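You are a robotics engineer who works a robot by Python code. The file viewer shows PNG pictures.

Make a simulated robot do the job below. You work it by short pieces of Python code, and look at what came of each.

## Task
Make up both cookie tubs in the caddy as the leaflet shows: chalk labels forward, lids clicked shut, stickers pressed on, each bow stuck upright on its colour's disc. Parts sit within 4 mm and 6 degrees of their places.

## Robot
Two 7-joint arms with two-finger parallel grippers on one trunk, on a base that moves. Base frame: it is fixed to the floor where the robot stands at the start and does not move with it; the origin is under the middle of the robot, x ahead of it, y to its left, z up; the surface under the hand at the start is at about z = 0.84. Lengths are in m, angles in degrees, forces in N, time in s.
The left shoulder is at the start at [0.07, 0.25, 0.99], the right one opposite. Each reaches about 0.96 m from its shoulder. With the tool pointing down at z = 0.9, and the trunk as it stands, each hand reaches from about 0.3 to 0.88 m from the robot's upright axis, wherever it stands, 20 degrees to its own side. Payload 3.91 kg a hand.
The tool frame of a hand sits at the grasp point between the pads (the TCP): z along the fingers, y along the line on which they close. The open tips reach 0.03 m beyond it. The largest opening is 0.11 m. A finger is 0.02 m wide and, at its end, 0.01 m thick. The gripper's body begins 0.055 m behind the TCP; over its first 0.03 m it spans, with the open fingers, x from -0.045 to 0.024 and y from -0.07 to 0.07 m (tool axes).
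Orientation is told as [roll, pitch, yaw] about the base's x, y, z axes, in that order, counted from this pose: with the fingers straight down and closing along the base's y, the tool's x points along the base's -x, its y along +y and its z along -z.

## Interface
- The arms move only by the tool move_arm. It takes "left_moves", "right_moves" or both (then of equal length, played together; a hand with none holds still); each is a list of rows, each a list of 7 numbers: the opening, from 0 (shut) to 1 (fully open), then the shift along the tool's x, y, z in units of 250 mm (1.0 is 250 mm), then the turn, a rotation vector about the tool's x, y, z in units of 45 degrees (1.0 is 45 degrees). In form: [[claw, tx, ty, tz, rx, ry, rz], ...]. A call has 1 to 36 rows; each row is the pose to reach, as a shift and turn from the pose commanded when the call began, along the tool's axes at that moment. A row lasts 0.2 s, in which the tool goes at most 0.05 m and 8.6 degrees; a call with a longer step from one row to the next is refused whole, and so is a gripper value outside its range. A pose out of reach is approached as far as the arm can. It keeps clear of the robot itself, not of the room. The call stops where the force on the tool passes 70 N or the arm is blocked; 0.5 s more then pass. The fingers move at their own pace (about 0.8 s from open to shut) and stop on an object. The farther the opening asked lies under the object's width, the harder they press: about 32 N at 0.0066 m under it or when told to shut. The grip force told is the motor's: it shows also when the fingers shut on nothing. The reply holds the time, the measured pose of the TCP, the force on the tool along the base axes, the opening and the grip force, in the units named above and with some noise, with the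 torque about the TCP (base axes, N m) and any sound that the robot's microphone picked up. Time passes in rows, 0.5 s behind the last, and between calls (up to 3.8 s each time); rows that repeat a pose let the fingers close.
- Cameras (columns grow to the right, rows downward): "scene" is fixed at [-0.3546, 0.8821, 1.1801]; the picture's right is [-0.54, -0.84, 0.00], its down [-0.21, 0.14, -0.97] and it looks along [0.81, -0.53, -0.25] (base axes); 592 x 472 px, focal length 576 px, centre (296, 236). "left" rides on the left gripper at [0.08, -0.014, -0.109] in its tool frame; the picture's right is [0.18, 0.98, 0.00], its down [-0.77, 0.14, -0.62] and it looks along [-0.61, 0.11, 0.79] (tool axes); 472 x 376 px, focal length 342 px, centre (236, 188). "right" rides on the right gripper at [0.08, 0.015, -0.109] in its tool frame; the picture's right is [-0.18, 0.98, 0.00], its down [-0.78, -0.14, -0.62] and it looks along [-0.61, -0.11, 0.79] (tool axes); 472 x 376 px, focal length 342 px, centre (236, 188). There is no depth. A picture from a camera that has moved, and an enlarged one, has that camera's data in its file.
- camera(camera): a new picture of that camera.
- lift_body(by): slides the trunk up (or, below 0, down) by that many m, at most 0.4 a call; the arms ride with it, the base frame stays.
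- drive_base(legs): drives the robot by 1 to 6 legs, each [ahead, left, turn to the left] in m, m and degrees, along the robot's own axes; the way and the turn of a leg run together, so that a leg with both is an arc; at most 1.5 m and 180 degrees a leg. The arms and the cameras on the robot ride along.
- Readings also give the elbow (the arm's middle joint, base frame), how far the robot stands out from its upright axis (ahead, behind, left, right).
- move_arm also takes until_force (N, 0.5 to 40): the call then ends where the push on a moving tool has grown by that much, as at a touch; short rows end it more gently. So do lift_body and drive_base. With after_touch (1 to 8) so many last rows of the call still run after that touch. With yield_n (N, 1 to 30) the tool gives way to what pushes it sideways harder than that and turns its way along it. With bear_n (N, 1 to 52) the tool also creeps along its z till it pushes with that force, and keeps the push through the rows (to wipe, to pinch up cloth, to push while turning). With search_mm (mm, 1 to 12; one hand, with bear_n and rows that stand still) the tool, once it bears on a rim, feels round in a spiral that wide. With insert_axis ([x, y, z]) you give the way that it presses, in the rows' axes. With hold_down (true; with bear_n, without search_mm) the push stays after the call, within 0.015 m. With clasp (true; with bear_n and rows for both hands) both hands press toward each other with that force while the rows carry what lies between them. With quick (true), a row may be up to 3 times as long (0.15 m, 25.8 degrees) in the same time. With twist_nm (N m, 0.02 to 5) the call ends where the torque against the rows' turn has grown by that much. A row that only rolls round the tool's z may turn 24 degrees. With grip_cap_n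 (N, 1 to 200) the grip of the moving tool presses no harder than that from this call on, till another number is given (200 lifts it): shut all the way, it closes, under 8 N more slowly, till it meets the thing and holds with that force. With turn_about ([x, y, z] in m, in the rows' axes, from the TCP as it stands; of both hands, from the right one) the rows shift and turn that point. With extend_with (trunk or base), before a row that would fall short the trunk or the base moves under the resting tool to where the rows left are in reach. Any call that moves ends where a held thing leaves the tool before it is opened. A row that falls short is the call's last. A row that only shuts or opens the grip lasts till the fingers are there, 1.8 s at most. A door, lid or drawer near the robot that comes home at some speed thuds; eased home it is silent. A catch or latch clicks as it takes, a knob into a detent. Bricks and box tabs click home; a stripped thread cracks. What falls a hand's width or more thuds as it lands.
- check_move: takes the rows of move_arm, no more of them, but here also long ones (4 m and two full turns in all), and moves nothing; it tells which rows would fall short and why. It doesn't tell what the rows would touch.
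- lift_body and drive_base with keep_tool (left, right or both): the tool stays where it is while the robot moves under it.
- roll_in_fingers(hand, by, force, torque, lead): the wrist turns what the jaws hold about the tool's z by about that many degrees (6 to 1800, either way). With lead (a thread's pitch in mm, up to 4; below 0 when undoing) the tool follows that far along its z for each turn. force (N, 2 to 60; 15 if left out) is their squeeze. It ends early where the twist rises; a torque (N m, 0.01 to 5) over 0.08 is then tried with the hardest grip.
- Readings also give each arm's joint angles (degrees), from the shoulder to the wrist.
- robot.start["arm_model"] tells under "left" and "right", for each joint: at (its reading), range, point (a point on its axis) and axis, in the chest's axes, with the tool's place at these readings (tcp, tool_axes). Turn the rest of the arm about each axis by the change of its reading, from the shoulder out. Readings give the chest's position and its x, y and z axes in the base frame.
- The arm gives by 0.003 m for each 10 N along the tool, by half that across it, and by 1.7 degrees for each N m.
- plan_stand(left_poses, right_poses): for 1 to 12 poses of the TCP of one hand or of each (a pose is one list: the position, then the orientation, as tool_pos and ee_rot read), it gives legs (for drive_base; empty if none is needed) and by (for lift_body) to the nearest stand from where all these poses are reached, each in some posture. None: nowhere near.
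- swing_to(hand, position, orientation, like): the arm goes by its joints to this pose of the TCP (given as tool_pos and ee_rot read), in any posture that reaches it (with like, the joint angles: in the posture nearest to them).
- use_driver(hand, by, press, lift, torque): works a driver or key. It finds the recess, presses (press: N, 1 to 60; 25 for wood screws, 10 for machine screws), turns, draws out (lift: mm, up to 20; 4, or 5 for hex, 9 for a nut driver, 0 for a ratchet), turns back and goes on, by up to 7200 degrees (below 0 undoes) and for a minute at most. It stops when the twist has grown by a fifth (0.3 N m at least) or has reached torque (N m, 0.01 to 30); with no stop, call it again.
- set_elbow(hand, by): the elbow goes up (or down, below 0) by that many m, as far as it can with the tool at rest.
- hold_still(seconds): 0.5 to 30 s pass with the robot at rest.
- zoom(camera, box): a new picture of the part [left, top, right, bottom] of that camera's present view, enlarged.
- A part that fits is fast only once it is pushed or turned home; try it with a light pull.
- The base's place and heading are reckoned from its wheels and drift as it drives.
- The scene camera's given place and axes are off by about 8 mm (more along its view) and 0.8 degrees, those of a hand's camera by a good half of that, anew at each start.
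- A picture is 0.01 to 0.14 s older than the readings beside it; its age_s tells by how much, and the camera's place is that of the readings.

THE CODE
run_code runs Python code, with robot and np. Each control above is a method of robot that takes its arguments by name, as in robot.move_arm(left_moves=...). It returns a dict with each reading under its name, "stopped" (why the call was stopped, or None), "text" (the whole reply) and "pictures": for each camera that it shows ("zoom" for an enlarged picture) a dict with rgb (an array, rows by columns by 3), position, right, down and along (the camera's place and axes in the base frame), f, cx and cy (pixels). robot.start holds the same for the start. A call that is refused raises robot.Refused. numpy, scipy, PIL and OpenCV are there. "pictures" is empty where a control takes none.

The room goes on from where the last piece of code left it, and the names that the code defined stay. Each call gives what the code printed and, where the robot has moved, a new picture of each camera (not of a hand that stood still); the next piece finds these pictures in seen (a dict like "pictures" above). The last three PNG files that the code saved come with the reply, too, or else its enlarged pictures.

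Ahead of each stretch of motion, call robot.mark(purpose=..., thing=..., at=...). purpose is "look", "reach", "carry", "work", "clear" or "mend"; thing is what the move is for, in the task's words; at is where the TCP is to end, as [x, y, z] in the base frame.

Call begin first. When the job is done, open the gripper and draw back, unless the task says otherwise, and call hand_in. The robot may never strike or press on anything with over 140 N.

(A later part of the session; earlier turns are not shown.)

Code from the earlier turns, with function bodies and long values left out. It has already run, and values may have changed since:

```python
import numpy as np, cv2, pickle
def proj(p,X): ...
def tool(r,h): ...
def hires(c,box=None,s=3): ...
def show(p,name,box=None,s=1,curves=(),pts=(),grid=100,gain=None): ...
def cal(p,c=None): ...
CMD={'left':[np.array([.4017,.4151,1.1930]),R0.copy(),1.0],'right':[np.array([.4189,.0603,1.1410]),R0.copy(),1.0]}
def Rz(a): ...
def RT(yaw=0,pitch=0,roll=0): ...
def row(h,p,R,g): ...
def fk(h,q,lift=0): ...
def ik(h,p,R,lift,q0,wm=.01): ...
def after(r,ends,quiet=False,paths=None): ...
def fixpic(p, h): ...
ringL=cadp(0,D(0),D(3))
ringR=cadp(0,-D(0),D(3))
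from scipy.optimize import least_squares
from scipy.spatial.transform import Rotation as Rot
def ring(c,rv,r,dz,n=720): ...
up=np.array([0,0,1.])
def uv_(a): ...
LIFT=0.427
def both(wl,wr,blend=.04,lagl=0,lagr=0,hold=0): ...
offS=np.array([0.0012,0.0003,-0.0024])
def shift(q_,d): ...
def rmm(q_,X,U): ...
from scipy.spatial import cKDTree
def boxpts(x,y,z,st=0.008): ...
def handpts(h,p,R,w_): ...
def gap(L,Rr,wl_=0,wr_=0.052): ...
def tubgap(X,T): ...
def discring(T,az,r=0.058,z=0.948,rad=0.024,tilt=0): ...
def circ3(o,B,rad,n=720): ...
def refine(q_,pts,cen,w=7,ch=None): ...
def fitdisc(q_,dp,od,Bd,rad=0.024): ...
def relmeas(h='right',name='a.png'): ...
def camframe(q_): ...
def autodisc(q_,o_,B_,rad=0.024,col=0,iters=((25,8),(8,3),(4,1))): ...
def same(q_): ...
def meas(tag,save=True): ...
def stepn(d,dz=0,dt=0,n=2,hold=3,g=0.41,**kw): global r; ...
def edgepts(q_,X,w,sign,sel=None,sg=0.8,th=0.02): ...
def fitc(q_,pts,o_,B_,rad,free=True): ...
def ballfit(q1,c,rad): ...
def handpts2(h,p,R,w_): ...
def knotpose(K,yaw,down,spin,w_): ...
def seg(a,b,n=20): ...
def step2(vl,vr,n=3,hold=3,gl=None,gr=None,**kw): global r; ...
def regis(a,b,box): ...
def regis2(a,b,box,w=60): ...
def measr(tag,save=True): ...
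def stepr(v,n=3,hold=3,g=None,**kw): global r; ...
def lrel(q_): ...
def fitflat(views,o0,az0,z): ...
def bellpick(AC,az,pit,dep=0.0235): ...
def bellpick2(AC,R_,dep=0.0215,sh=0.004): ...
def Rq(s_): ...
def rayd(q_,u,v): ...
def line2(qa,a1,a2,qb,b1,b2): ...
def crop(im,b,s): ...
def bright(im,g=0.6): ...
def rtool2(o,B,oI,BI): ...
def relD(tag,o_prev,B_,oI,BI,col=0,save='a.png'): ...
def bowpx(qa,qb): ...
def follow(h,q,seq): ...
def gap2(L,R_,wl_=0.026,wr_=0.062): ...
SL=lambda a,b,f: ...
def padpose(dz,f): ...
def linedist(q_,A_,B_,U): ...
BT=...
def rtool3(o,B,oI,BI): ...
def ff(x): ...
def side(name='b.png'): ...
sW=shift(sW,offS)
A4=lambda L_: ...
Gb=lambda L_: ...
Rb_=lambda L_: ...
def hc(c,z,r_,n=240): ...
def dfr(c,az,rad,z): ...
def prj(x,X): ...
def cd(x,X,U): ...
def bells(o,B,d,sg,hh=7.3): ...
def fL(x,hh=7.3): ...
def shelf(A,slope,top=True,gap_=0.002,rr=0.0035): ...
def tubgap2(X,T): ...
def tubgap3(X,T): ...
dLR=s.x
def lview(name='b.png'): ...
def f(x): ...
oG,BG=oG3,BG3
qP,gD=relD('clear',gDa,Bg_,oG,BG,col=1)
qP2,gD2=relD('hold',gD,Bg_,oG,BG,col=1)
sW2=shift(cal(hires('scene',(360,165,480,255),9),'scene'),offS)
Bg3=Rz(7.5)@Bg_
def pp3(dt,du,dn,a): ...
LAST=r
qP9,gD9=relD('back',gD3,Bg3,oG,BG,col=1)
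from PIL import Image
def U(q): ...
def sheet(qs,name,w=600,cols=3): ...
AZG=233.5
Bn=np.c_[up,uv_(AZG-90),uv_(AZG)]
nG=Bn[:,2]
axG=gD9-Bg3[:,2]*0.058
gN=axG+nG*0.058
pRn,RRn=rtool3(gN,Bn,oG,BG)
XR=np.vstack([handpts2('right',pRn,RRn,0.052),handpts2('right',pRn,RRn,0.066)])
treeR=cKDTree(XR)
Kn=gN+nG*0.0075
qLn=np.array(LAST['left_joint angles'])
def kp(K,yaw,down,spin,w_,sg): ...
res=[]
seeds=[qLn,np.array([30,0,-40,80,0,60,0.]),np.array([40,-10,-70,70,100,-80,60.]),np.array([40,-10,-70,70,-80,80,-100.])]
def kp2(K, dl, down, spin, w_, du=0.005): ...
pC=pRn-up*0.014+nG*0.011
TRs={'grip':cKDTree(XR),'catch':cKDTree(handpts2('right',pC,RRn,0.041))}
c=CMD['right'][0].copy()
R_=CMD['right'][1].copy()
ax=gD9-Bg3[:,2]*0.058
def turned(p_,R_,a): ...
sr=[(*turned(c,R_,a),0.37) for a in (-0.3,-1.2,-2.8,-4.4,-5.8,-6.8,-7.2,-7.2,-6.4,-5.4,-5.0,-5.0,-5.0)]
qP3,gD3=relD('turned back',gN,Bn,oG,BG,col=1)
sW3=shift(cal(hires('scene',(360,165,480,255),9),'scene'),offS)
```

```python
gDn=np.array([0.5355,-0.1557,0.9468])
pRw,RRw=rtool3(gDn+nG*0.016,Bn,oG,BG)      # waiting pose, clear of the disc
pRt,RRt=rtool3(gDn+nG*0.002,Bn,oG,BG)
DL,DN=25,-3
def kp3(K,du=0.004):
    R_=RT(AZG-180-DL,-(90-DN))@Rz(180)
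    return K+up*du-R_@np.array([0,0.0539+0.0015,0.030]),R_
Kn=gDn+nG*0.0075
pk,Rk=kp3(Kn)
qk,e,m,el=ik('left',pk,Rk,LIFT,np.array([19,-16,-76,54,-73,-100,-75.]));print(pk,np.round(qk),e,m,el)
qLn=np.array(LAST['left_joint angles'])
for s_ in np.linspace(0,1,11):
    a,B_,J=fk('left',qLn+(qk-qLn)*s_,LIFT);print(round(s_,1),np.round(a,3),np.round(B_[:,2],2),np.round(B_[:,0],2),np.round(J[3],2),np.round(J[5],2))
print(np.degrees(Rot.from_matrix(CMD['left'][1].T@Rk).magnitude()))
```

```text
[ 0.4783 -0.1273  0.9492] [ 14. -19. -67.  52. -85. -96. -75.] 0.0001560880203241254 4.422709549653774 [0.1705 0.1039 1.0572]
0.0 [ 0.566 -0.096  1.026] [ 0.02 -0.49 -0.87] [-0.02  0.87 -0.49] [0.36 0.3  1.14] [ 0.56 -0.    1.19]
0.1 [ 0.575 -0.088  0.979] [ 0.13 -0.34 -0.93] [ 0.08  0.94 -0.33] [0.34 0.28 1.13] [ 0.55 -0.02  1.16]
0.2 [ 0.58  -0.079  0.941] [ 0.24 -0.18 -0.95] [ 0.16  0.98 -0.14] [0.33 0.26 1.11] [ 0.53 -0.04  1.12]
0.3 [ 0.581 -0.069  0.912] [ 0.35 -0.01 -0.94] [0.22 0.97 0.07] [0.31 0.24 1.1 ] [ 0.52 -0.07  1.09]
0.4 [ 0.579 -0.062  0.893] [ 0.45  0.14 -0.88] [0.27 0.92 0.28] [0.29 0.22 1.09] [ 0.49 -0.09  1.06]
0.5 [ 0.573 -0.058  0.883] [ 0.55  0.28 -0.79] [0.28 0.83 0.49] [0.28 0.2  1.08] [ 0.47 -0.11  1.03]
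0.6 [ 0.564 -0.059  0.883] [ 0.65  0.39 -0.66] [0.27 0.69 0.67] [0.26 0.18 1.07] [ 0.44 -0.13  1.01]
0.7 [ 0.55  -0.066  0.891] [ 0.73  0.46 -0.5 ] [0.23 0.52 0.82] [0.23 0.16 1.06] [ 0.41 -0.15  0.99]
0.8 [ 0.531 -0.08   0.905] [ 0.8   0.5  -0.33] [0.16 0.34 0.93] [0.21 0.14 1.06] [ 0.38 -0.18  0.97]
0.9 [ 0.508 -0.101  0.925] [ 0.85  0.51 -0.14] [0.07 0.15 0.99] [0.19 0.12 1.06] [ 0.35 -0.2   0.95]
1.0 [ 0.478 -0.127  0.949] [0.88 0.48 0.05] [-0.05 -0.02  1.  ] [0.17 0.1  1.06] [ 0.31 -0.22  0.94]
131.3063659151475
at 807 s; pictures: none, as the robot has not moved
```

```python
def Rq(s_): return fk('left',qLn+(qk-qLn)*s_,LIFT)[1]
cl=CMD['left'][0].copy();Rl=CMD['left'][1].copy()
pre=pk-Rk[:,2]*0.026
wl=[(np.array([0.567,-0.090,1.045]),Rl,0.0,0.45),(np.array([0.535,-0.055,1.075]),Rq(0.18),0.0,0.9),(np.array([0.44,-0.035,1.04]),Rq(0.55),0.3,1.0),(np.array([0.405,-0.085,0.965]),Rq(0.9),0.8,1.0),(pk-Rk[:,2]*0.075,Rk,0.98,0.8),(pre,Rk,0.98,0.4)]
cr=CMD['right'][0].copy()
wr=[(pRw,RRw,0.37,0.1)]
rows,sl,sr=both(wl,wr,blend=0.03,hold=2)
q_=qLn.copy()
def seg(a,b,n=20): return a+(b-a)*np.linspace(0,1,n)[:,None]
JR=fk('right',np.array(LAST['right_joint angles']),LIFT)[2];armR=cKDTree(np.vstack([seg(JR[3],JR[5]),seg(JR[5],JR[6])]))
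for (p_,R_,g_),b in zip(sl,sr):
    X=handpts2('left',p_,R_,g_*0.11);q_,e,m,el=ik('left',p_,R_,LIFT,q_);J=fk('left',q_,LIFT)[2];A_=seg(J[3],J[5])
    print(np.round(p_,3),round(g_,2),'gapR',round(float(gap2((p_,R_),b[:2],g_*0.11,0.05)),3),'armR',round(armR.query(np.vstack([X,A_]))[0].min(),3),'tub',[round(float(tubgap3(X,T)[0]),3) for T in (ringL,ringR)],'low',round(X[:,2].min(),3),np.round(q_),round(e,3),round(m))
```

```text
27 min dist 0.076 left hand would fall short: row 18, 19, 20, 21, 22, 23, 24, 25, 26, 27 (row 18: joint 2, 6 at its end (1 is at the shoulder); short by 0.014 m and 7.0 degrees; the last pose is in reach with the trunk moved by -0.7 m; with extend_with the robot looks for a place from which the rows are in reach)
[ 0.567 -0.093  1.015] 0.0 gapR 0.04 armR 0.113 tub [0.051, -0.006] low 0.984 [ 55.  14. -76.  84.  68. -63. -26.] 0.0 37
[ 0.567 -0.091  1.03 ] 0.0 gapR 0.051 armR 0.115 tub [0.067, 0.009] low 0.999 [ 58.  15. -79.  85.  70. -62. -24.] 0.0 38
[ 0.563 -0.086  1.046] 0.0 gapR 0.061 armR 0.12 tub [0.078, 0.025] low 1.015 [ 60.  16. -80.  88.  70. -63. -21.] 0.0 39
[ 0.555 -0.077  1.056] 0.0 gapR 0.062 armR 0.125 tub [0.072, 0.033] low 1.023 [ 63.  17. -83.  92.  66. -66. -18.] 0.0 40
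[ 0.546 -0.068  1.064] 0.0 gapR 0.064 armR 0.132 tub [0.065, 0.041] low 1.031 [ 66.  17. -87.  96.  62. -69. -15.] 0.0 40
[ 0.536 -0.06   1.069] 0.0 gapR 0.067 armR 0.136 tub [0.061, 0.046] low 1.036 [ 69.  17. -90.  99.  59. -72. -12.] 0.0 40
[ 0.524 -0.054  1.07 ] 0.03 gapR 0.067 armR 0.135 tub [0.057, 0.049] low 1.037 [ 72.  16. -95. 102.  56. -76.  -9.] 0.0 39
[ 0.511 -0.05   1.066] 0.08 gapR 0.064 armR 0.13 tub [0.052, 0.047] low 1.033 [ 74.  14. -99. 104.  54. -79.  -7.] 0.0 36
[ 0.497 -0.047  1.061] 0.12 gapR 0.057 armR 0.121 tub [0.048, 0.047] low 1.026 [  77.   11. -104.  105.   52.  -83.   -5.] 0.0 32
[ 0.483 -0.044  1.056] 0.16 gapR 0.049 armR 0.11 tub [0.046, 0.047] low 1.02 [  79.    8. -109.  106.   50.  -88.   -3.] 0.0 27
[ 0.469 -0.041  1.051] 0.21 gapR 0.038 armR 0.1 tub [0.046, 0.049] low 1.014 [  80.    4. -113.  107.   49.  -92.   -1.] 0.0 23
[ 0.456 -0.039  1.045] 0.25 gapR 0.025 armR 0.094 tub [0.048, 0.052] low 1.007 [  81.   -0. -117.  106.   49.  -96.    1.] 0.0 19
[ 0.445 -0.04   1.037] 0.3 gapR 0.01 armR 0.092 tub [0.051, 0.053] low 1.0 [  80.   -4. -120.  105.   48. -101.    1.] 0.0 14
[ 0.436 -0.044  1.028] 0.37 gapR 0.015 armR 0.094 tub [0.055, 0.051] low 0.991 [  79.   -8. -123.  103.   47. -106.   -0.] 0.0 9
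[ 0.429 -0.05   1.017] 0.45 gapR 0.019 armR 0.102 tub [0.061, 0.047] low 0.982 [  76.  -11. -125.   99.   44. -112.   -3.] 0.0 3
[ 0.424 -0.058  1.005] 0.53 gapR 0.02 armR 0.107 tub [0.067, 0.043] low 0.972 [  74.  -16. -129.   95.   44. -115.   -5.] 0.0 0
[ 0.418 -0.066  0.993] 0.61 gapR 0.024 armR 0.109 tub [0.074, 0.042] low 0.958 [  74.  -22. -136.   90.   48. -115.   -5.] 0.0 0
[ 0.413 -0.074  0.982] 0.69 gapR 0.027 armR 0.115 tub [0.081, 0.042] low 0.943 [  72.  -23. -138.   88.   45. -115.   -9.] 0.102 0
[ 0.409 -0.084  0.972] 0.77 gapR 0.027 armR 0.123 tub [0.088, 0.044] low 0.93 [  69.  -23. -138.   87.   40. -115.  -15.] 0.206 0
[ 0.407 -0.107  0.96 ] 0.85 gapR 0.025 armR 0.133 tub [0.101, 0.049] low 0.915 [  65.  -23. -138.   82.   31. -115.  -24.] 0.296 0
[ 0.41  -0.139  0.951] 0.92 gapR 0.018 armR 0.137 tub [0.124, 0.062] low 0.904 [  57.  -23. -135.   74.   16. -115.  -37.] 0.345 0
[ 0.422 -0.156  0.946] 0.98 gapR 0.027 armR 0.138 tub [0.126, 0.07] low 0.884 [  9. -22. -69.  50. -90. -99. -74.] 0.0 1
[ 0.438 -0.149  0.947] 0.98 gapR 0.015 armR 0.135 tub [0.111, 0.054] low 0.885 [ 11. -21. -68.  50. -88. -98. -74.] 0.0 2
[ 0.45  -0.143  0.948] 0.98 gapR 0.012 armR 0.125 tub [0.098, 0.041] low 0.886 [ 12. -20. -68.  51. -87. -97. -74.] 0.0 3
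[ 0.455 -0.14   0.948] 0.98 gapR 0.011 armR 0.12 tub [0.092, 0.035] low 0.886 [ 12. -20. -68.  51. -87. -97. -75.] 0.0 3
[ 0.455 -0.14   0.948] 0.98 gapR 0.011 armR 0.12 tub [0.092, 0.035] low 0.886 [ 12. -20. -68.  51. -87. -97. -75.] 0.0 3
[ 0.455 -0.14   0.948] 0.98 gapR 0.011 armR 0.12 tub [0.092, 0.035] low 0.886 [ 12. -20. -68.  51. -87. -97. -75.] 0.0 3
at 807 s; pictures: scene
```

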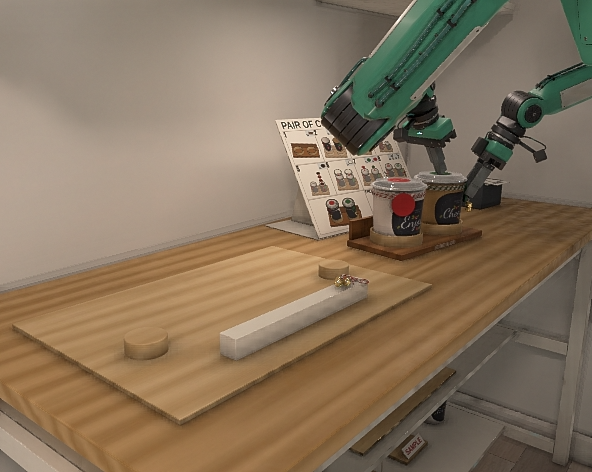

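```python
def kp3(K,DL,DN=0,du=0.004,w_=0.110):
    R_=RT(AZG-180-DL,-(90-DN))@Rz(180)
    return K+up*du-R_@np.array([0,w_/2+0.0005,0.0295]),R_
def plan(DL,DN,verbose=False):
    global pk,Rk,qk
    pk,Rk=kp3(Kn,DL,DN)
    qk,e,m,el=ik('left',pk,Rk,LIFT,np.array([40,-10,-90,75,-20,-100,-60.]));print(DL,DN,pk,np.round(qk),round(e,3),round(m),np.round(el,2))
    Rq=lambda s_:SL(Rl,Rk,s_)
    pre=pk+nG*0.020-Rk[:,2]*0.004
    wl=[(np.array([0.567,-0.090,1.045]),Rl,0.0,0.45),(np.array([0.535,-0.055,1.075]),Rq(0.18),0.0,0.9),(np.array([0.45,-0.035,1.045]),Rq(0.55),0.3,1.0),(np.array([0.425,-0.07,0.97]),Rq(0.92),0.8,1.0),(pre-Rk[:,2]*0.04,Rk,1.0,0.8),(pre,Rk,1.0,0.4)]
    rows,sl,sr=both(wl,wr,blend=0.03,hold=2)
    X=handpts2('left',pk,Rk,0.11);print('  final gapR',round(treeR.query(X)[0].min(),3),'tub',[round(float(tubgap3(X,T)[0]),3) for T in (ringL,ringR)],'low',round(X[:,2].min(),3))
    print('  path gapR',round(min(float(gap2(a[:2],b[:2],a[2]*0.11,0.05)) for a,b in zip(sl,sr)),3),'tub',round(min(float(tubgap3(handpts2('left',*a[:2],a[2]*0.11),T)[0]) for a in sl[2:] for T in (ringL,ringR)),3))
    return rows,sl,sr
for DL in (38,44,50,56):
    for DN in (0,8):
        plan(DL,DN)
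```

```text
38 0 [ 0.4878 -0.1161  0.9508] [ 17.  -8. -75.  66. -76. -88. -79.] 0.0 15 [0.19 0.17 1.04]
27 min dist 0.067 left hand would fall short: row 19, 20, 21, 22, 23, 24, 25, 26, 27 (row 19: joint 2, 6 at its end (1 is at the shoulder); short by 0.005 m and 3.0 degrees; another posture of the arm reaches the last pose; with extend_with the robot looks for a place from which the rows are in reach)
  final gapR 0.013 tub [0.038, 0.003] low 0.903
  path gapR 0.005 tub 0.025
38 8 [ 0.4881 -0.1161  0.9549] [ 18.  -7. -76.  72. -66. -88. -84.] 0.0 16 [0.2  0.18 1.04]
26 min dist 0.065 left hand would fall short: row 20, 21, 22, 23, 24, 25, 26 (row 20: the arm would meet the robot's body; short by 0.031 m and 5.0 degrees; another posture of the arm reaches the last pose; with extend_with the robot looks for a place from which the rows are in reach)
  final gapR 0.012 tub [0.037, 0.002] low 0.918
  path gapR 0.007 tub 0.025
44 0 [ 0.4928 -0.1119  0.9508] [ 18.  -4. -78.  70. -74. -83. -79.] 0.0 19 [0.2  0.2  1.04]
27 min dist 0.067 left hand would fall short: row 20, 21, 22, 23, 24, 25, 26, 27 (row 20: joint 2, 3, 6 at its end (1 is at the shoulder); short by 0.011 m and 7.0 degrees; another posture of the arm reaches the last pose; with extend_with the robot looks for a place from which the rows are in reach)
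  final gapR 0.01 tub [0.031, 0.003] low 0.903
  path gapR 0.008 tub 0.02
44 8 [ 0.4931 -0.1118  0.9549] [ 19.  -3. -78.  76. -64. -83. -84.] 0.0 20 [0.21 0.21 1.04]
26 min dist 0.065 left hand would fall short: row 21, 22, 23 (row 21: the arm would meet the robot's body; short by 0.031 m and 5.0 degrees; another posture of the arm reaches the last pose; with extend_with the robot looks for a place from which the rows are in reach)
  final gapR 0.01 tub [0.031, 0.002] low 0.918
  path gapR 0.01 tub 0.019
50 0 [ 0.4982 -0.1081  0.9508] [ 21.  -0. -82.  74. -70. -81. -78.] 0.0 23 [0.22 0.23 1.05]
27 min dist 0.067 left hand would fall short: row 20, 21, 22, 23, 24, 25, 26, 27 (row 20: joint 2, 3, 6 at its end (1 is at the shoulder); short by 0.005 m and 3.0 degrees; another posture of the arm reaches the last pose; with extend_with the robot looks for a place from which the rows are in reach)
  final gapR 0.007 tub [0.027, 0.003] low 0.903
  path gapR 0.01 tub 0.011
50 8 [ 0.4985 -0.1081  0.9549] [ 21.   1. -80.  79. -62. -79. -84.] 0.0 24 [0.22 0.23 1.05]
26 min dist 0.066 every row is in reach
  final gapR 0.007 tub [0.026, 0.002] low 0.918
  path gapR 0.009 tub 0.01
56 0 [ 0.504  -0.105   0.9508] [ 23.   3. -83.  77. -70. -75. -77.] 0.0 26 [0.23 0.25 1.05]
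27 min dist 0.067 every row is in reach
  final gapR 0.004 tub [0.023, 0.003] low 0.903
  path gapR 0.008 tub 0.002
56 8 [ 0.5043 -0.105   0.9549] [ 22.   4. -80.  82. -61. -73. -85.] 0.0 27 [0.22 0.26 1.05]
27 min dist 0.066 every row is in reach
  final gapR 0.005 tub [0.022, 0.002] low 0.918
  path gapR 0.007 tub 0.001
at 807 s; pictures: scene
```

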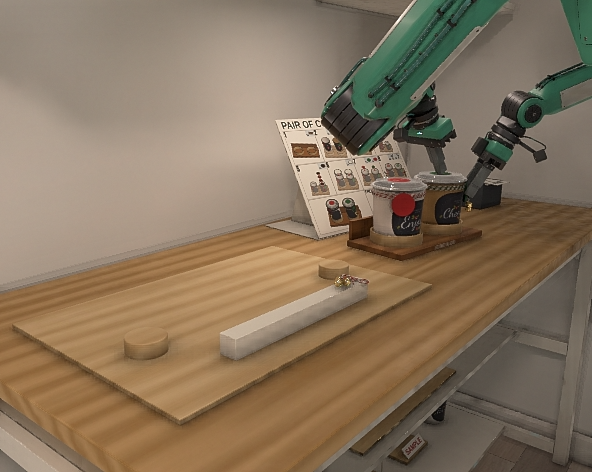

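```python
import io,contextlib
def plan2(DL,DN,y1,yw,z1,x1=0.42):
    global pk,Rk
    pk,Rk=kp3(Kn,DL,DN)
    Rm=RT(yw,-(90-10))@Rz(180)
    pre=pk+nG*0.020-Rk[:,2]*0.004
    wl=[(np.array([0.567,-0.088,1.045]),Rl,0.0,0.45),(np.array([0.535,-0.05,1.075]),SL(Rl,Rm,0.2),0.0,0.9),(np.array([0.445,y1+0.01,1.04]),SL(Rl,Rm,0.62),0.2,1.0),(np.array([x1,y1,z1]),Rm,0.6,1.0),(pre-Rk[:,2]*0.035+nG*0.004,Rk,1.0,0.9),(pre,Rk,1.0,0.4)]
    buf=io.StringIO()
    with contextlib.redirect_stdout(buf): rows,sl,sr=both(wl,wr,blend=0.03,hold=2)
    t=buf.getvalue().strip()
    gr=round(min(float(gap2(a[:2],b[:2],a[2]*0.11,0.05)) for a,b in zip(sl,sr)),3)
    gt=round(min(float(tubgap3(handpts2('left',*a[:2],a[2]*0.11),T)[0]) for a in sl[2:] for T in (ringL,ringR)),3)
    print(DL,DN,y1,yw,z1,x1,'gapR',gr,'tub',gt,t[:130])
    return rows,sl,sr
for DL,DN in ((38,3),(44,3)):
    for y1,yw,z1,x1 in ((-0.03,-30,0.96,0.42),(0.0,-30,0.96,0.40),(-0.05,-35,0.95,0.44),(0.02,-15,0.96,0.39),(-0.03,-15,0.95,0.40)):
        plan2(DL,DN,y1,yw,z1,x1)
```

```text
38 3 -0.03 -30 0.96 0.42 gapR 0.015 tub 0.024 35 min dist 0.066 every row is in reach
38 3 0.0 -30 0.96 0.4 gapR 0.014 tub 0.02 35 min dist 0.066 every row is in reach
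38 3 -0.05 -35 0.95 0.44 gapR 0.013 tub 0.024 36 min dist 0.066 every row is in reach
38 3 0.02 -15 0.96 0.39 gapR 0.015 tub 0.025 31 min dist 0.066 every row is in reach
38 3 -0.03 -15 0.95 0.4 gapR 0.015 tub 0.025 31 min dist 0.066 every row is in reach
44 3 -0.03 -30 0.96 0.42 gapR 0.012 tub 0.02 34 min dist 0.066 every row is in reach
44 3 0.0 -30 0.96 0.4 gapR 0.012 tub 0.02 34 min dist 0.066 every row is in reach
44 3 -0.05 -35 0.95 0.44 gapR 0.012 tub 0.02 35 min dist 0.066 every row is in reach
44 3 0.02 -15 0.96 0.39 gapR 0.012 tub 0.02 31 min dist 0.066 every row is in reach
44 3 -0.03 -15 0.95 0.4 gapR 0.012 tub 0.02 31 min dist 0.066 every row is in reach
at 807 s; pictures: scene
```

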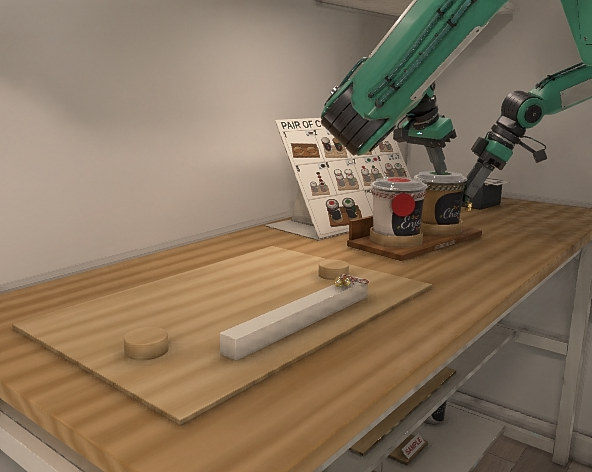

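```python
for DL,DN in ((24,0),(27,0),(27,-3),(30,0)):
    for y1,yw,z1,x1 in ((-0.03,-15,0.95,0.40),(-0.03,-22,0.95,0.41)):
        plan2(DL,DN,y1,yw,z1,x1)
    X=handpts2('left',pk,Rk,0.11)
    for op in (0.041,0.044):
        print('   catch gap',op,round(cKDTree(handpts2('right',pRt-nG*0.002-up*0.014+nG*0.011,RRt,op)).query(X)[0].min(),4))
```

```text
24 0 -0.03 -15 0.95 0.4 gapR 0.017 tub 0.025 33 min dist 0.066 left hand would fall short: row 27, 28, 29, 30, 31, 32, 33 (row 27: the arm would meet the robot's body; short b
24 0 -0.03 -22 0.95 0.41 gapR 0.016 tub 0.025 35 min dist 0.066 left hand would fall short: row 29, 30, 31, 32, 33, 34, 35 (row 29: the arm would meet the robot's body; short b
   catch gap 0.041 0.0085
   catch gap 0.044 0.0097
27 0 -0.03 -15 0.95 0.4 gapR 0.018 tub 0.025 33 min dist 0.066 left hand would fall short: row 28, 29, 30, 31, 32, 33 (row 28: the arm would meet the robot's body; short by 0.
27 0 -0.03 -22 0.95 0.41 gapR 0.016 tub 0.025 34 min dist 0.066 left hand would fall short: row 29, 30, 31, 32, 33, 34 (row 29: the arm would meet the robot's body; short by 0.
   catch gap 0.041 0.0071
   catch gap 0.044 0.0081
27 -3 -0.03 -15 0.95 0.4 gapR 0.018 tub 0.025 33 min dist 0.067 left hand would fall short: row 27, 28, 29, 30, 31, 32, 33 (row 27: the arm would meet the robot's body; short b
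27 -3 -0.03 -22 0.95 0.41 gapR 0.017 tub 0.024 35 min dist 0.067 left hand would fall short: row 29, 30, 31, 32, 33, 34, 35 (row 29: the arm would meet the robot's body; short b
   catch gap 0.041 0.0069
   catch gap 0.044 0.0079
30 0 -0.03 -15 0.95 0.4 gapR 0.018 tub 0.024 33 min dist 0.066 left hand would fall short: row 28, 29, 30, 31, 32, 33 (row 28: the arm would meet the robot's body; short by 0.
30 0 -0.03 -22 0.95 0.41 gapR 0.017 tub 0.025 34 min dist 0.066 left hand would fall short: row 29, 30, 31, 32, 33, 34 (row 29: the arm would meet the robot's body; short by 0.
   catch gap 0.041 0.0055
   catch gap 0.044 0.0063
at 807 s; pictures: scene
```

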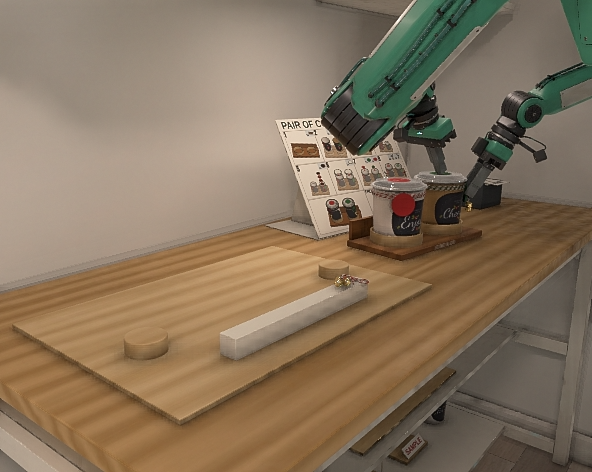

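```python
DL,DN=40,3
pk,Rk=kp3(Kn,DL,DN)
Rm=RT(-15,-80)@Rz(180)
pre=pk+nG*0.027-Rk[:,2]*0.002
wl=[(np.array([0.567,-0.088,1.045]),Rl,0.0,0.45),(np.array([0.535,-0.05,1.075]),SL(Rl,Rm,0.2),0.0,0.9),(np.array([0.445,-0.02,1.04]),SL(Rl,Rm,0.62),0.2,1.0),(np.array([0.40,-0.03,0.95]),Rm,0.6,1.0),(pre-Rk[:,2]*0.028+nG*0.003,Rk,1.0,0.9),(pre,Rk,1.0,0.4)]
rows,sl,sr=both(wl,wr,blend=0.03,hold=4)
t=robot.check_move(**rows)['text']
gr=min(float(gap2(a[:2],b[:2],a[2]*0.11,0.05)) for a,b in zip(sl,sr));gt=min(float(tubgap3(handpts2('left',*a[:2],a[2]*0.11),T)[0]) for a in sl[2:] for T in (ringL,ringR))
print(gr,gt,len(sl))
assert 'every row' in t and gr>0.009 and gt>0.012 and len(sl)<=36
robot.mark(purpose='mend',thing='green bow: left fingertip to its knot',at=list(map(float,pre)))
r=after(robot.move_arm(**rows),{'left':sl[-1],'right':sr[-1]})
print(r['left_mean force'],r['right_mean force'],r['left_opening'],r['left_joint angles'],r['left_elbow'])
qP,gD=relD('clear',gDn,Bn,oG,BG,col=1)
qL1=cal(fixpic(hires('left',(250,20,472,260),4),'left'),'left');show(qL1,'b.png')
sP=cal(hires('scene',(440,165,490,225),17),'scene');show(sP,'c.png')
```

```text
33 min dist 0.064 every row is in reach
0.016040334057009643 0.024469838534318278 33
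left pos [ 0.4712 -0.1362  0.9502] rot [-4.9, 87.1, -171.3] err mm [-0.2  0.6 -2.2] [ 0.3 -0.   0.1] F [0.3, -0.3, -0.2] T [-0.02, 0.03, -0.03] open 0.1103 grip 0.1 q [29.2, -8.0, -95.5, 68.7, -53.7, -100.5, -75.2]
right pos [ 0.5169 -0.1785  0.9709] rot [-1.3, -29.2, 51.9] err mm [-0.4 -0.1  1.4] [-0.1 -0.3 -0. ] F [-0.3, 0.1, -0.4] T [-0.02, -0.03, 0.02] open 0.0495 grip 11.5 q [63.4, 51.4, -101.3, 110.9, 47.5, -40.2, 23.8]
clock: 814.8 | left joints allow a turn about the tool's z of: [120.0, -80.0] | right joints allow a turn about the tool's z of: [220.0, -240.0] | stopped: None
[0.08, -0.1, 0.21] [-0.06, -0.11, 0.09] 0.1103 [29.2, -8.0, -95.5, 68.7, -53.7, -100.5, -75.2] [0.2602, 0.1727, 1.0662]
clear FR [ 0.09 -0.02  0.12] FL [ 0.1 -0.1  0.2] bow-disc [-0.45  2.22 14.66] md 1.8 open 0.0495 11.5 []
at 815 s; pictures: scene, right, left, a.png, b.png, c.png
```

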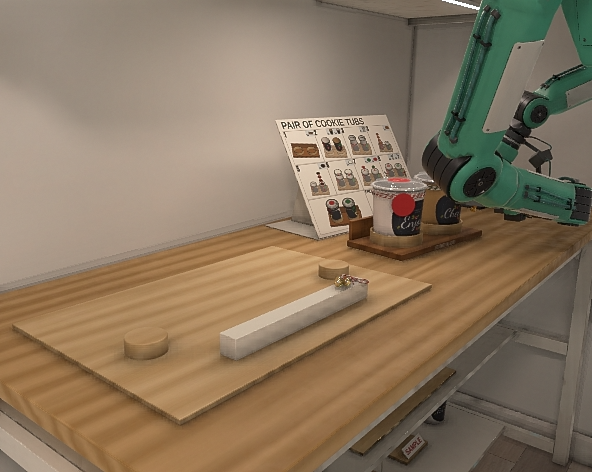

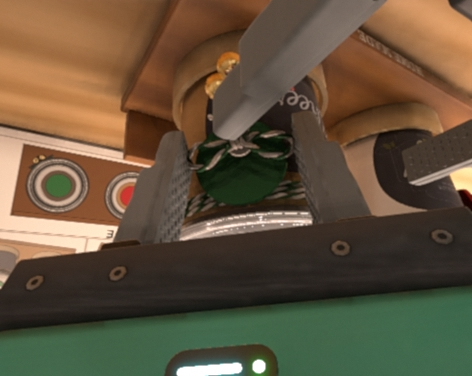

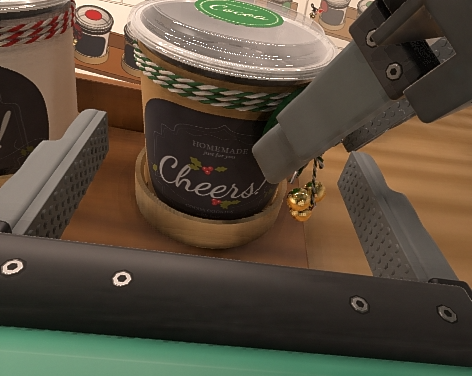

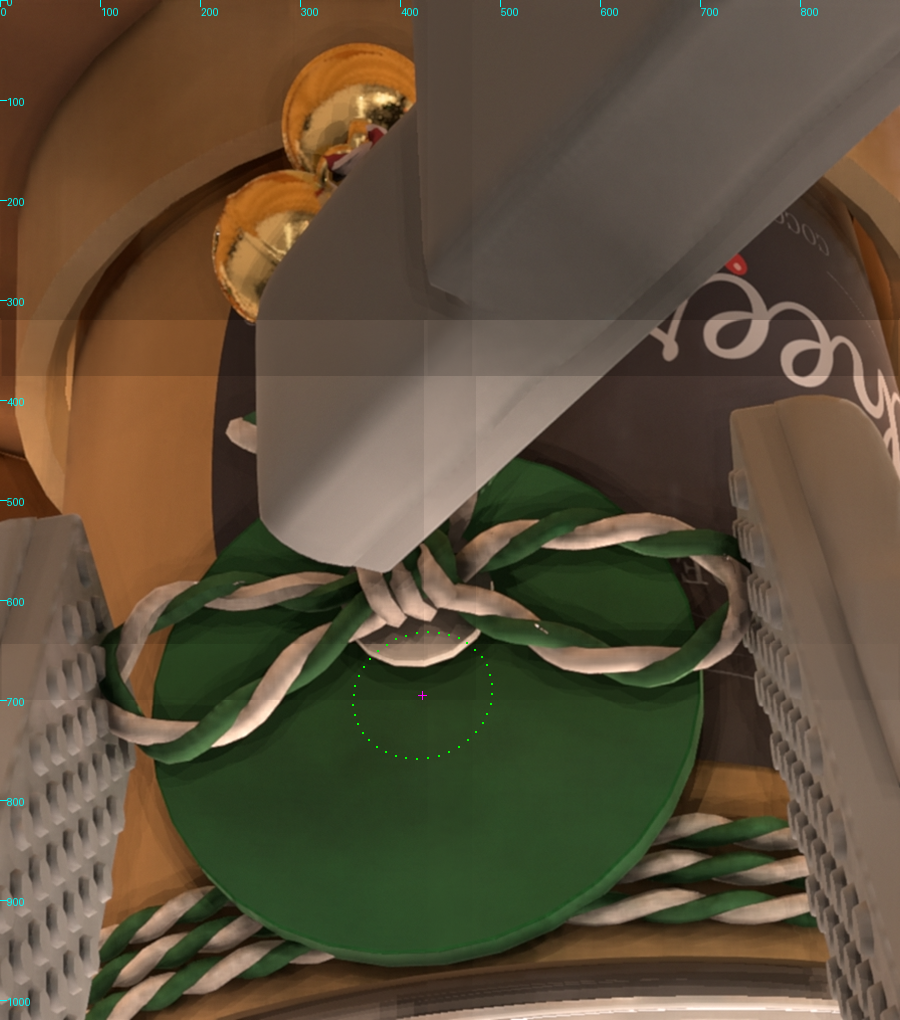

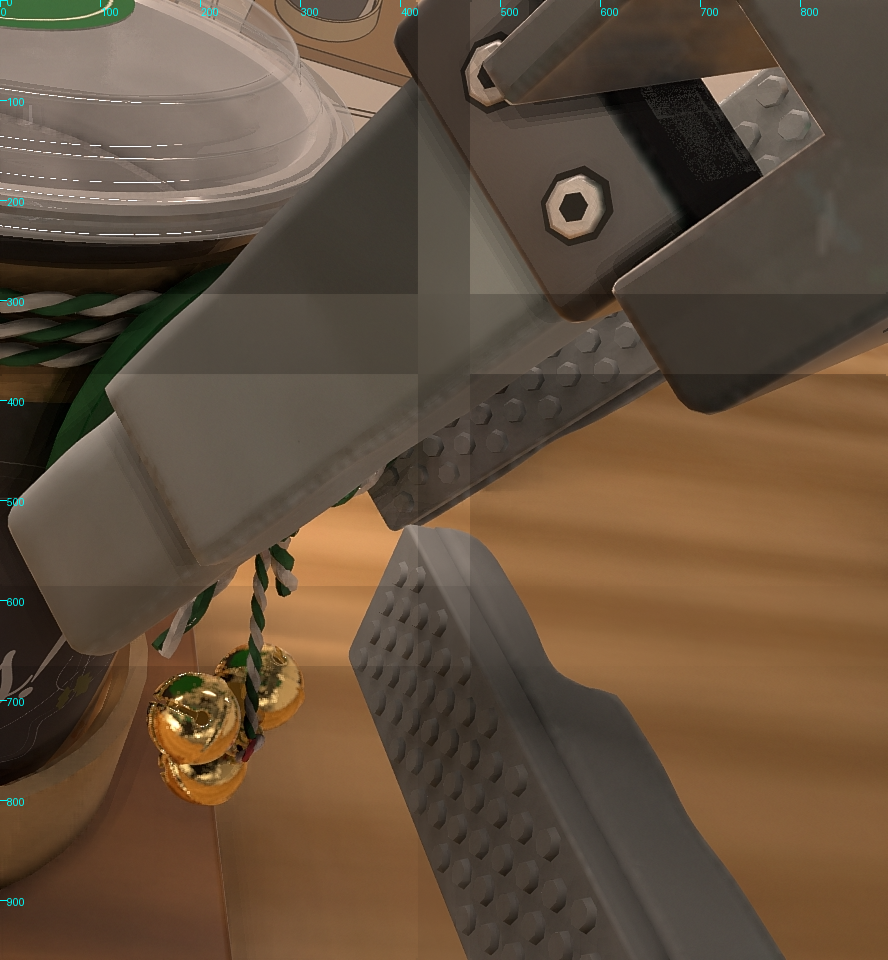

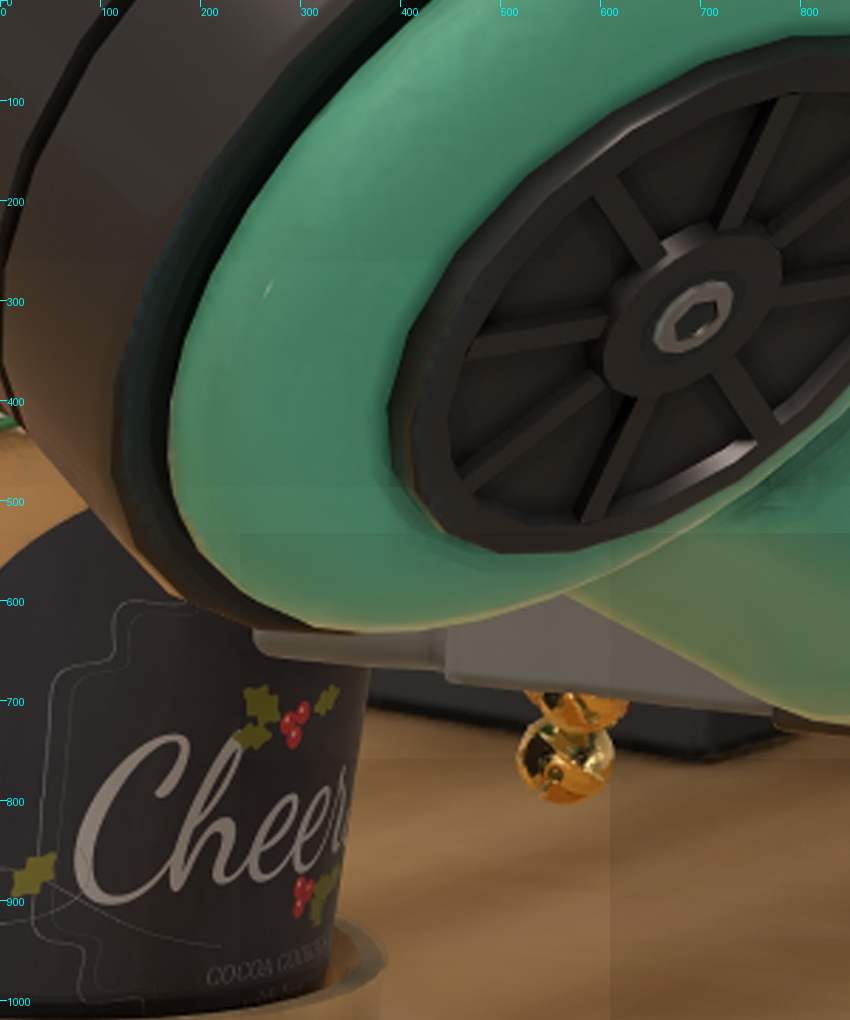

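```python
pL,RL=CMD['left'][:2];pR,RR=CMD['right'][:2];wL=r['left_opening']
bw=lambda k:pR+RR@(oG+BG@BT[k])
cor=lambda sx:pL+RL@np.array([sx*0.0096,wL/2,0.030])
print('own corners in left cam',proj(qL1,np.array([cor(1),cor(-1)])))
print('bow in left cam',{k:np.round(proj(shift(qL1,dLR),np.array([bw(k)]))[0]) for k in BT})
print('bow in right cam',{k:np.round(proj(qP,np.array([bw(k)]))[0]) for k in BT})
print('corner in right cam',proj(qP,np.array([cor(1)+dLR,cor(-1)+dLR])))
```

```text
own corners in left cam [[407.9126 524.1549]
 [349.0636 654.9692]]
bow in left cam {'pad': array([279., 518.]), 'A': array([216., 736.]), 'C': array([277., 704.]), 'B': array([221., 779.]), 'eL': array([168., 560.]), 'eR': array([419., 460.]), 'tL': array([184., 662.]), 'tR': array([300., 608.]), 'k': array([304., 537.])}
bow in right cam {'pad': array([418., 602.]), 'A': array([457., 223.]), 'C': array([292., 253.]), 'B': array([364., 122.]), 'eL': array([757., 572.]), 'eR': array([ 89., 677.]), 'tL': array([550., 369.]), 'tR': array([247., 422.]), 'k': array([408., 572.])}
corner in right cam [[438.2202 615.3374]
 [423.9525 374.8061]]
at 815 s; pictures: none, as the robot has not moved
```

```python
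obsL={'A':(194,719),'C':(261,687),'B':(204,762),'tL':(162,650),'tR':(287,590)}
def f(x):
    d=x[:3]
    return np.r_[rmm(shift(qL1,d),[bw(k) for k in obsL],list(obsL.values()))/np.repeat([0.3,0.3,0.4,0.6,0.6],2),rmm(qP,[cor(1)+d],[(386,571)])/0.3,(d-dLR)/0.006]
s=least_squares(f,dLR,x_scale=1e-3);print(np.round(s.fun,1),np.round(s.x*1e3,1))
dL2=s.x.copy()
pad=pR+RR@oG
for sx in (1,-1): print('corner rel pad (u,t,n)',np.round(Bn.T@(cor(sx)+dL2-pad)*1e3,1))
print('Bn',Bn[:,1], 'pad-gDn',np.round(Bn.T@(pad-gDn)*1e3,1))
print(np.round(proj(qP,circ3(gDn,Bn,0.024,8))))
show(qP,'a.png',curves=[proj(qP,circ3(gDn,Bn,0.024,90))],pts=proj(qP,np.array([cor(1)+dL2,cor(-1)+dL2])))
```

```text
[ 1.3 -0.  -0.6  0.  -0.4  0.8  0.4 -1.4 -1.1  0.1 -0.   0.1  0.2 -0.6 -0.5] [-0.3 -0.8 -4.5]
corner rel pad (u,t,n) [ 8.8  0.7 19.8]
corner rel pad (u,t,n) [-10.3   1.3  20.5]
Bn [-0.8039  0.5948  0.    ] pad-gDn [ 0.1  0.  16. ]
[[475. 956.]
 [674. 847.]
 [732. 650.]
 [625. 492.]
 [429. 457.]
 [249. 554.]
 [179. 734.]
 [267. 903.]]
at 815 s; pictures: a.png
```

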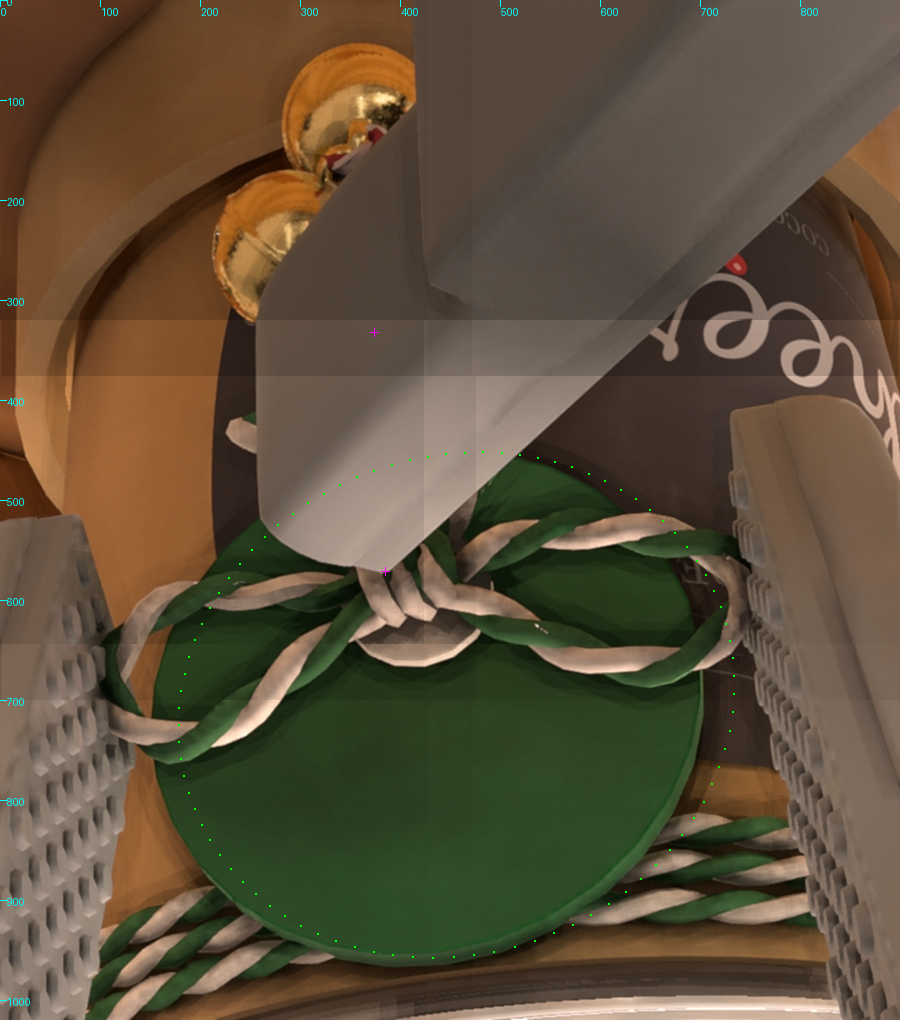

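```python
sW4=shift(cal(hires('scene',(360,165,480,255),9),'scene'),offS)
for nm,q_ in (('sW3',sW3),('sW4',sW4)):
    print(nm,[np.round(regis2(sW['rgb'],q_['rgb'],b,30),1) for b in ((650,420,700,520),(735,390,800,490),(850,440,890,500),(600,560,900,640),(150,380,300,480))])
Image.fromarray(np.hstack([sW3['rgb'][:700,450:1080],sW4['rgb'][:700,450:1080]])).save('b.png')
# ring and disc in the right camera, now and before
o2,pts,md=autodisc(qP,gDn-Bn[:,1]*0.0023,Bn,col=1);print(Bn.T@(o2-gDn)*1e3,md)
show(qP,'a.png',curves=[proj(qP,circ3(o2,Bn,0.024,90)),proj(qP,ring(np.r_[ringR,0.8815],[0,0],0.0555,0))])
show(qP3,'c.png',curves=[proj(qP3,circ3(gDn,Bn,0.024,90)),proj(qP3,ring(np.r_[ringR,0.8815],[0,0],0.0555,0))])
print(tool(r,'right')[0]-CMD['right'][0])
```

```text
sW3 [array([7.6, 0.5]), array([ 7.4, -0.5]), array([ 3.3, -0.9]), array([-1.4, -0.2]), array([-0.9,  0.7])]
sW4 [array([15.9,  0.4]), array([15.3, -1. ]), array([ 8.4, -1.8]), array([-27.2,  -4.2]), array([-0.1, -3.1])]
[ 0.5786 -2.0822  1.5892] 1.3874686598582637
Traceback (most recent call last):
  File "code425", line 7, in <module>
    show(qP,'a.png',curves=[proj(qP,circ3(o2,Bn,0.024,90)),proj(qP,ring(np.r_[ringR,0.8815],[0,0],0.0555,0))])
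                                                                   ~~~~^^^^^^^^^^^^^^^^^^^^^^^^^^^^^^^^^^^^
  File "code111", line 5, in ring
    return np.array(c)+np.c_[r*np.cos(a),r*np.sin(a),np.full(n,dz)]@R.T
           ~~~~~~~~~~~^~~~~~~~~~~~~~~~~~~~~~~~~~~~~~~~~~~~~~~~~~~~~~~~~
ValueError: operands could not be broadcast together with shapes (4,) (720,3)
at 815 s; pictures: b.png
```

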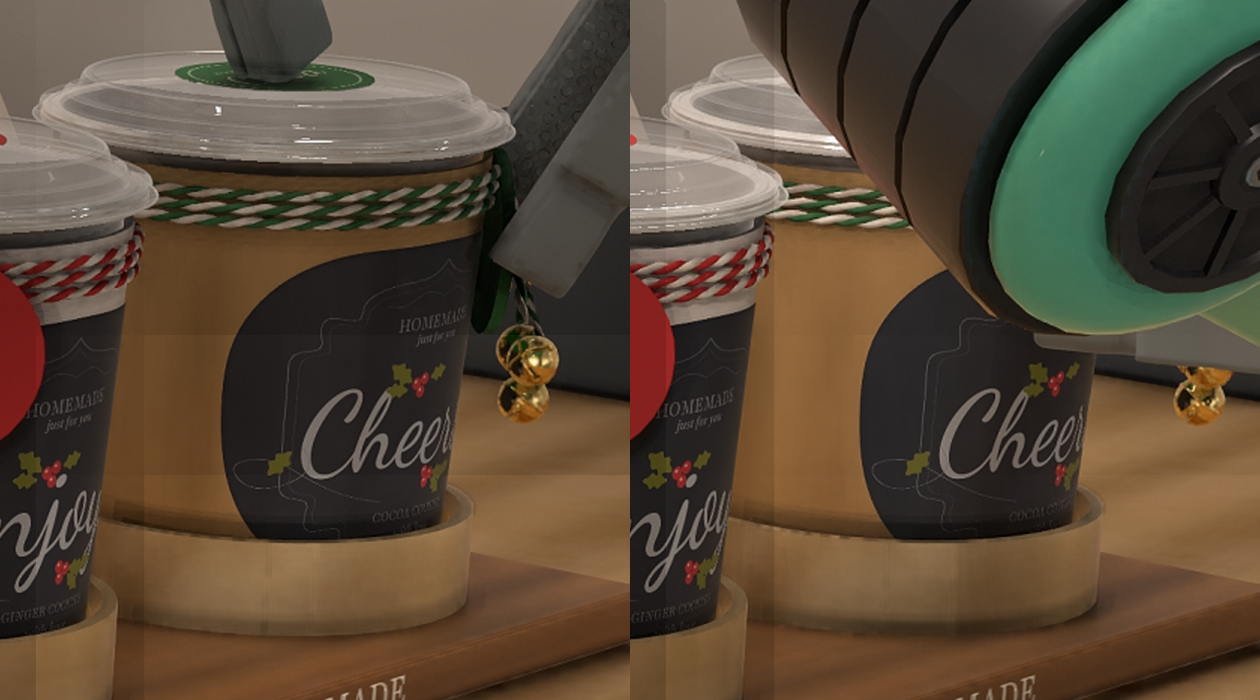

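```python
tOld=Bn[:,1].copy();nOld=nG.copy()
AZG=235.7;Bn=np.c_[up,uv_(AZG-90),uv_(AZG)];nG=Bn[:,2];tG=Bn[:,1]
gDn=gDn-tOld*0.00215+nOld*0.0006
pRt,RRt=rtool3(gDn+nG*0.0045,Bn,oG,BG)
pL,RL=CMD['left'][0].copy(),CMD['left'][1].copy();pR,RR0=CMD['right'][0].copy(),CMD['right'][1].copy()
def lowc(p_): return p_+dL2+RL@np.array([-0.0096,wL/2,0.030])
want=gDn+nG*(0.0045+0.0075+0.0045)-up*0.0055+tG*0.0003
pLt=pL+want-lowc(pL)
ss=[0.08,0.25,0.48,0.7,0.87,0.97,1,1,1,1,1]
def lat(p0,p1,s_):
    d=p1-p0;dn=(d@nG)*nG;return p0+dn*s_+(d-dn)*min(1,s_*2.2)
sl=[(lat(pL,pLt,s_),RL,1.0) for s_ in ss];sr=[(lat(pR,pRt,s_),SL(RR0,RRt,min(1,s_*2.2)),0.37) for s_ in ss]
print(min(float(gap2(a[:2],b[:2],0.11,0.05)) for a,b in zip(sl,sr)),np.round(Bn.T@(pLt-pL)*1e3,1),np.round(Bn.T@(pRt-pR)*1e3,1))
robot.mark(purpose='carry',thing='green bow',at=list(map(float,pRt)))
r=after(robot.move_arm(left_moves=[row('left',*x) for x in sl],right_moves=[row('right',*x) for x in sr]),{'left':sl[-1],'right':sr[-1]})
CMD['left'][0]=sl[-1][0].copy();CMD['right'][0]=sr[-1][0].copy();RR=RRt
FL0=np.array(r['left_mean force']);FR0=np.array(r['right_mean force']);print(FL0,FR0)
qP2,gD2=relD('near',gDn,Bn,oG,BG,col=1)
qL2=cal(fixpic(hires('left',(250,60,420,240),5),'left'),'left');show(qL2,'b.png')
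show(qP2,'a.png',curves=[proj(qP2,circ3(gDn,Bn,0.024,90))],pts=proj(qP2,np.array([CMD['left'][0]+dL2+RL@np.array([sx*0.0096,wL/2,0.030]) for sx in (1,-1)])))
```

```text
0.011094357930449694 [  4.7  -4.6 -19.3] [ -0.1  -3.3 -10.8]
left pos [ 0.4859 -0.1235  0.9553] rot [-5.0, 87.1, -171.3] err mm [-0.2 -0.1 -1.7] [ 0.3 -0.   0.2] F [0.1, 0.0, 0.0] T [-0.01, 0.0, -0.03] open 0.1103 grip 0.1 q [30.4, -6.0, -94.4, 70.9, -53.1, -99.5, -76.0]
right pos [ 0.5254 -0.1722  0.9698] rot [-1.0, -29.2, 53.8] err mm [-0.7 -0.9  0.3] [ 0.1 -0.  -0.2] F [-0.8, 0.3, 0.6] T [-0.03, 0.01, 0.0] open 0.0495 grip 12.2 q [64.6, 50.1, -101.9, 109.1, 50.7, -39.3, 20.1]
clock: 817.1 | left joints allow a turn about the tool's z of: [120.0, -250.0] | right joints allow a turn about the tool's z of: [230.0, -240.0] | stopped: None
[-0.05 -0.22 -0.26] [0.13 0.03 0.07]
near FR [ 0.07 -0.09 -0.1 ] FL [-0.  -0.2 -0.3] bow-disc [0.22 0.51 4.78] md 0.89 open 0.0495 12.2 []
at 817 s; pictures: scene, right, left, b.png, a.png
```

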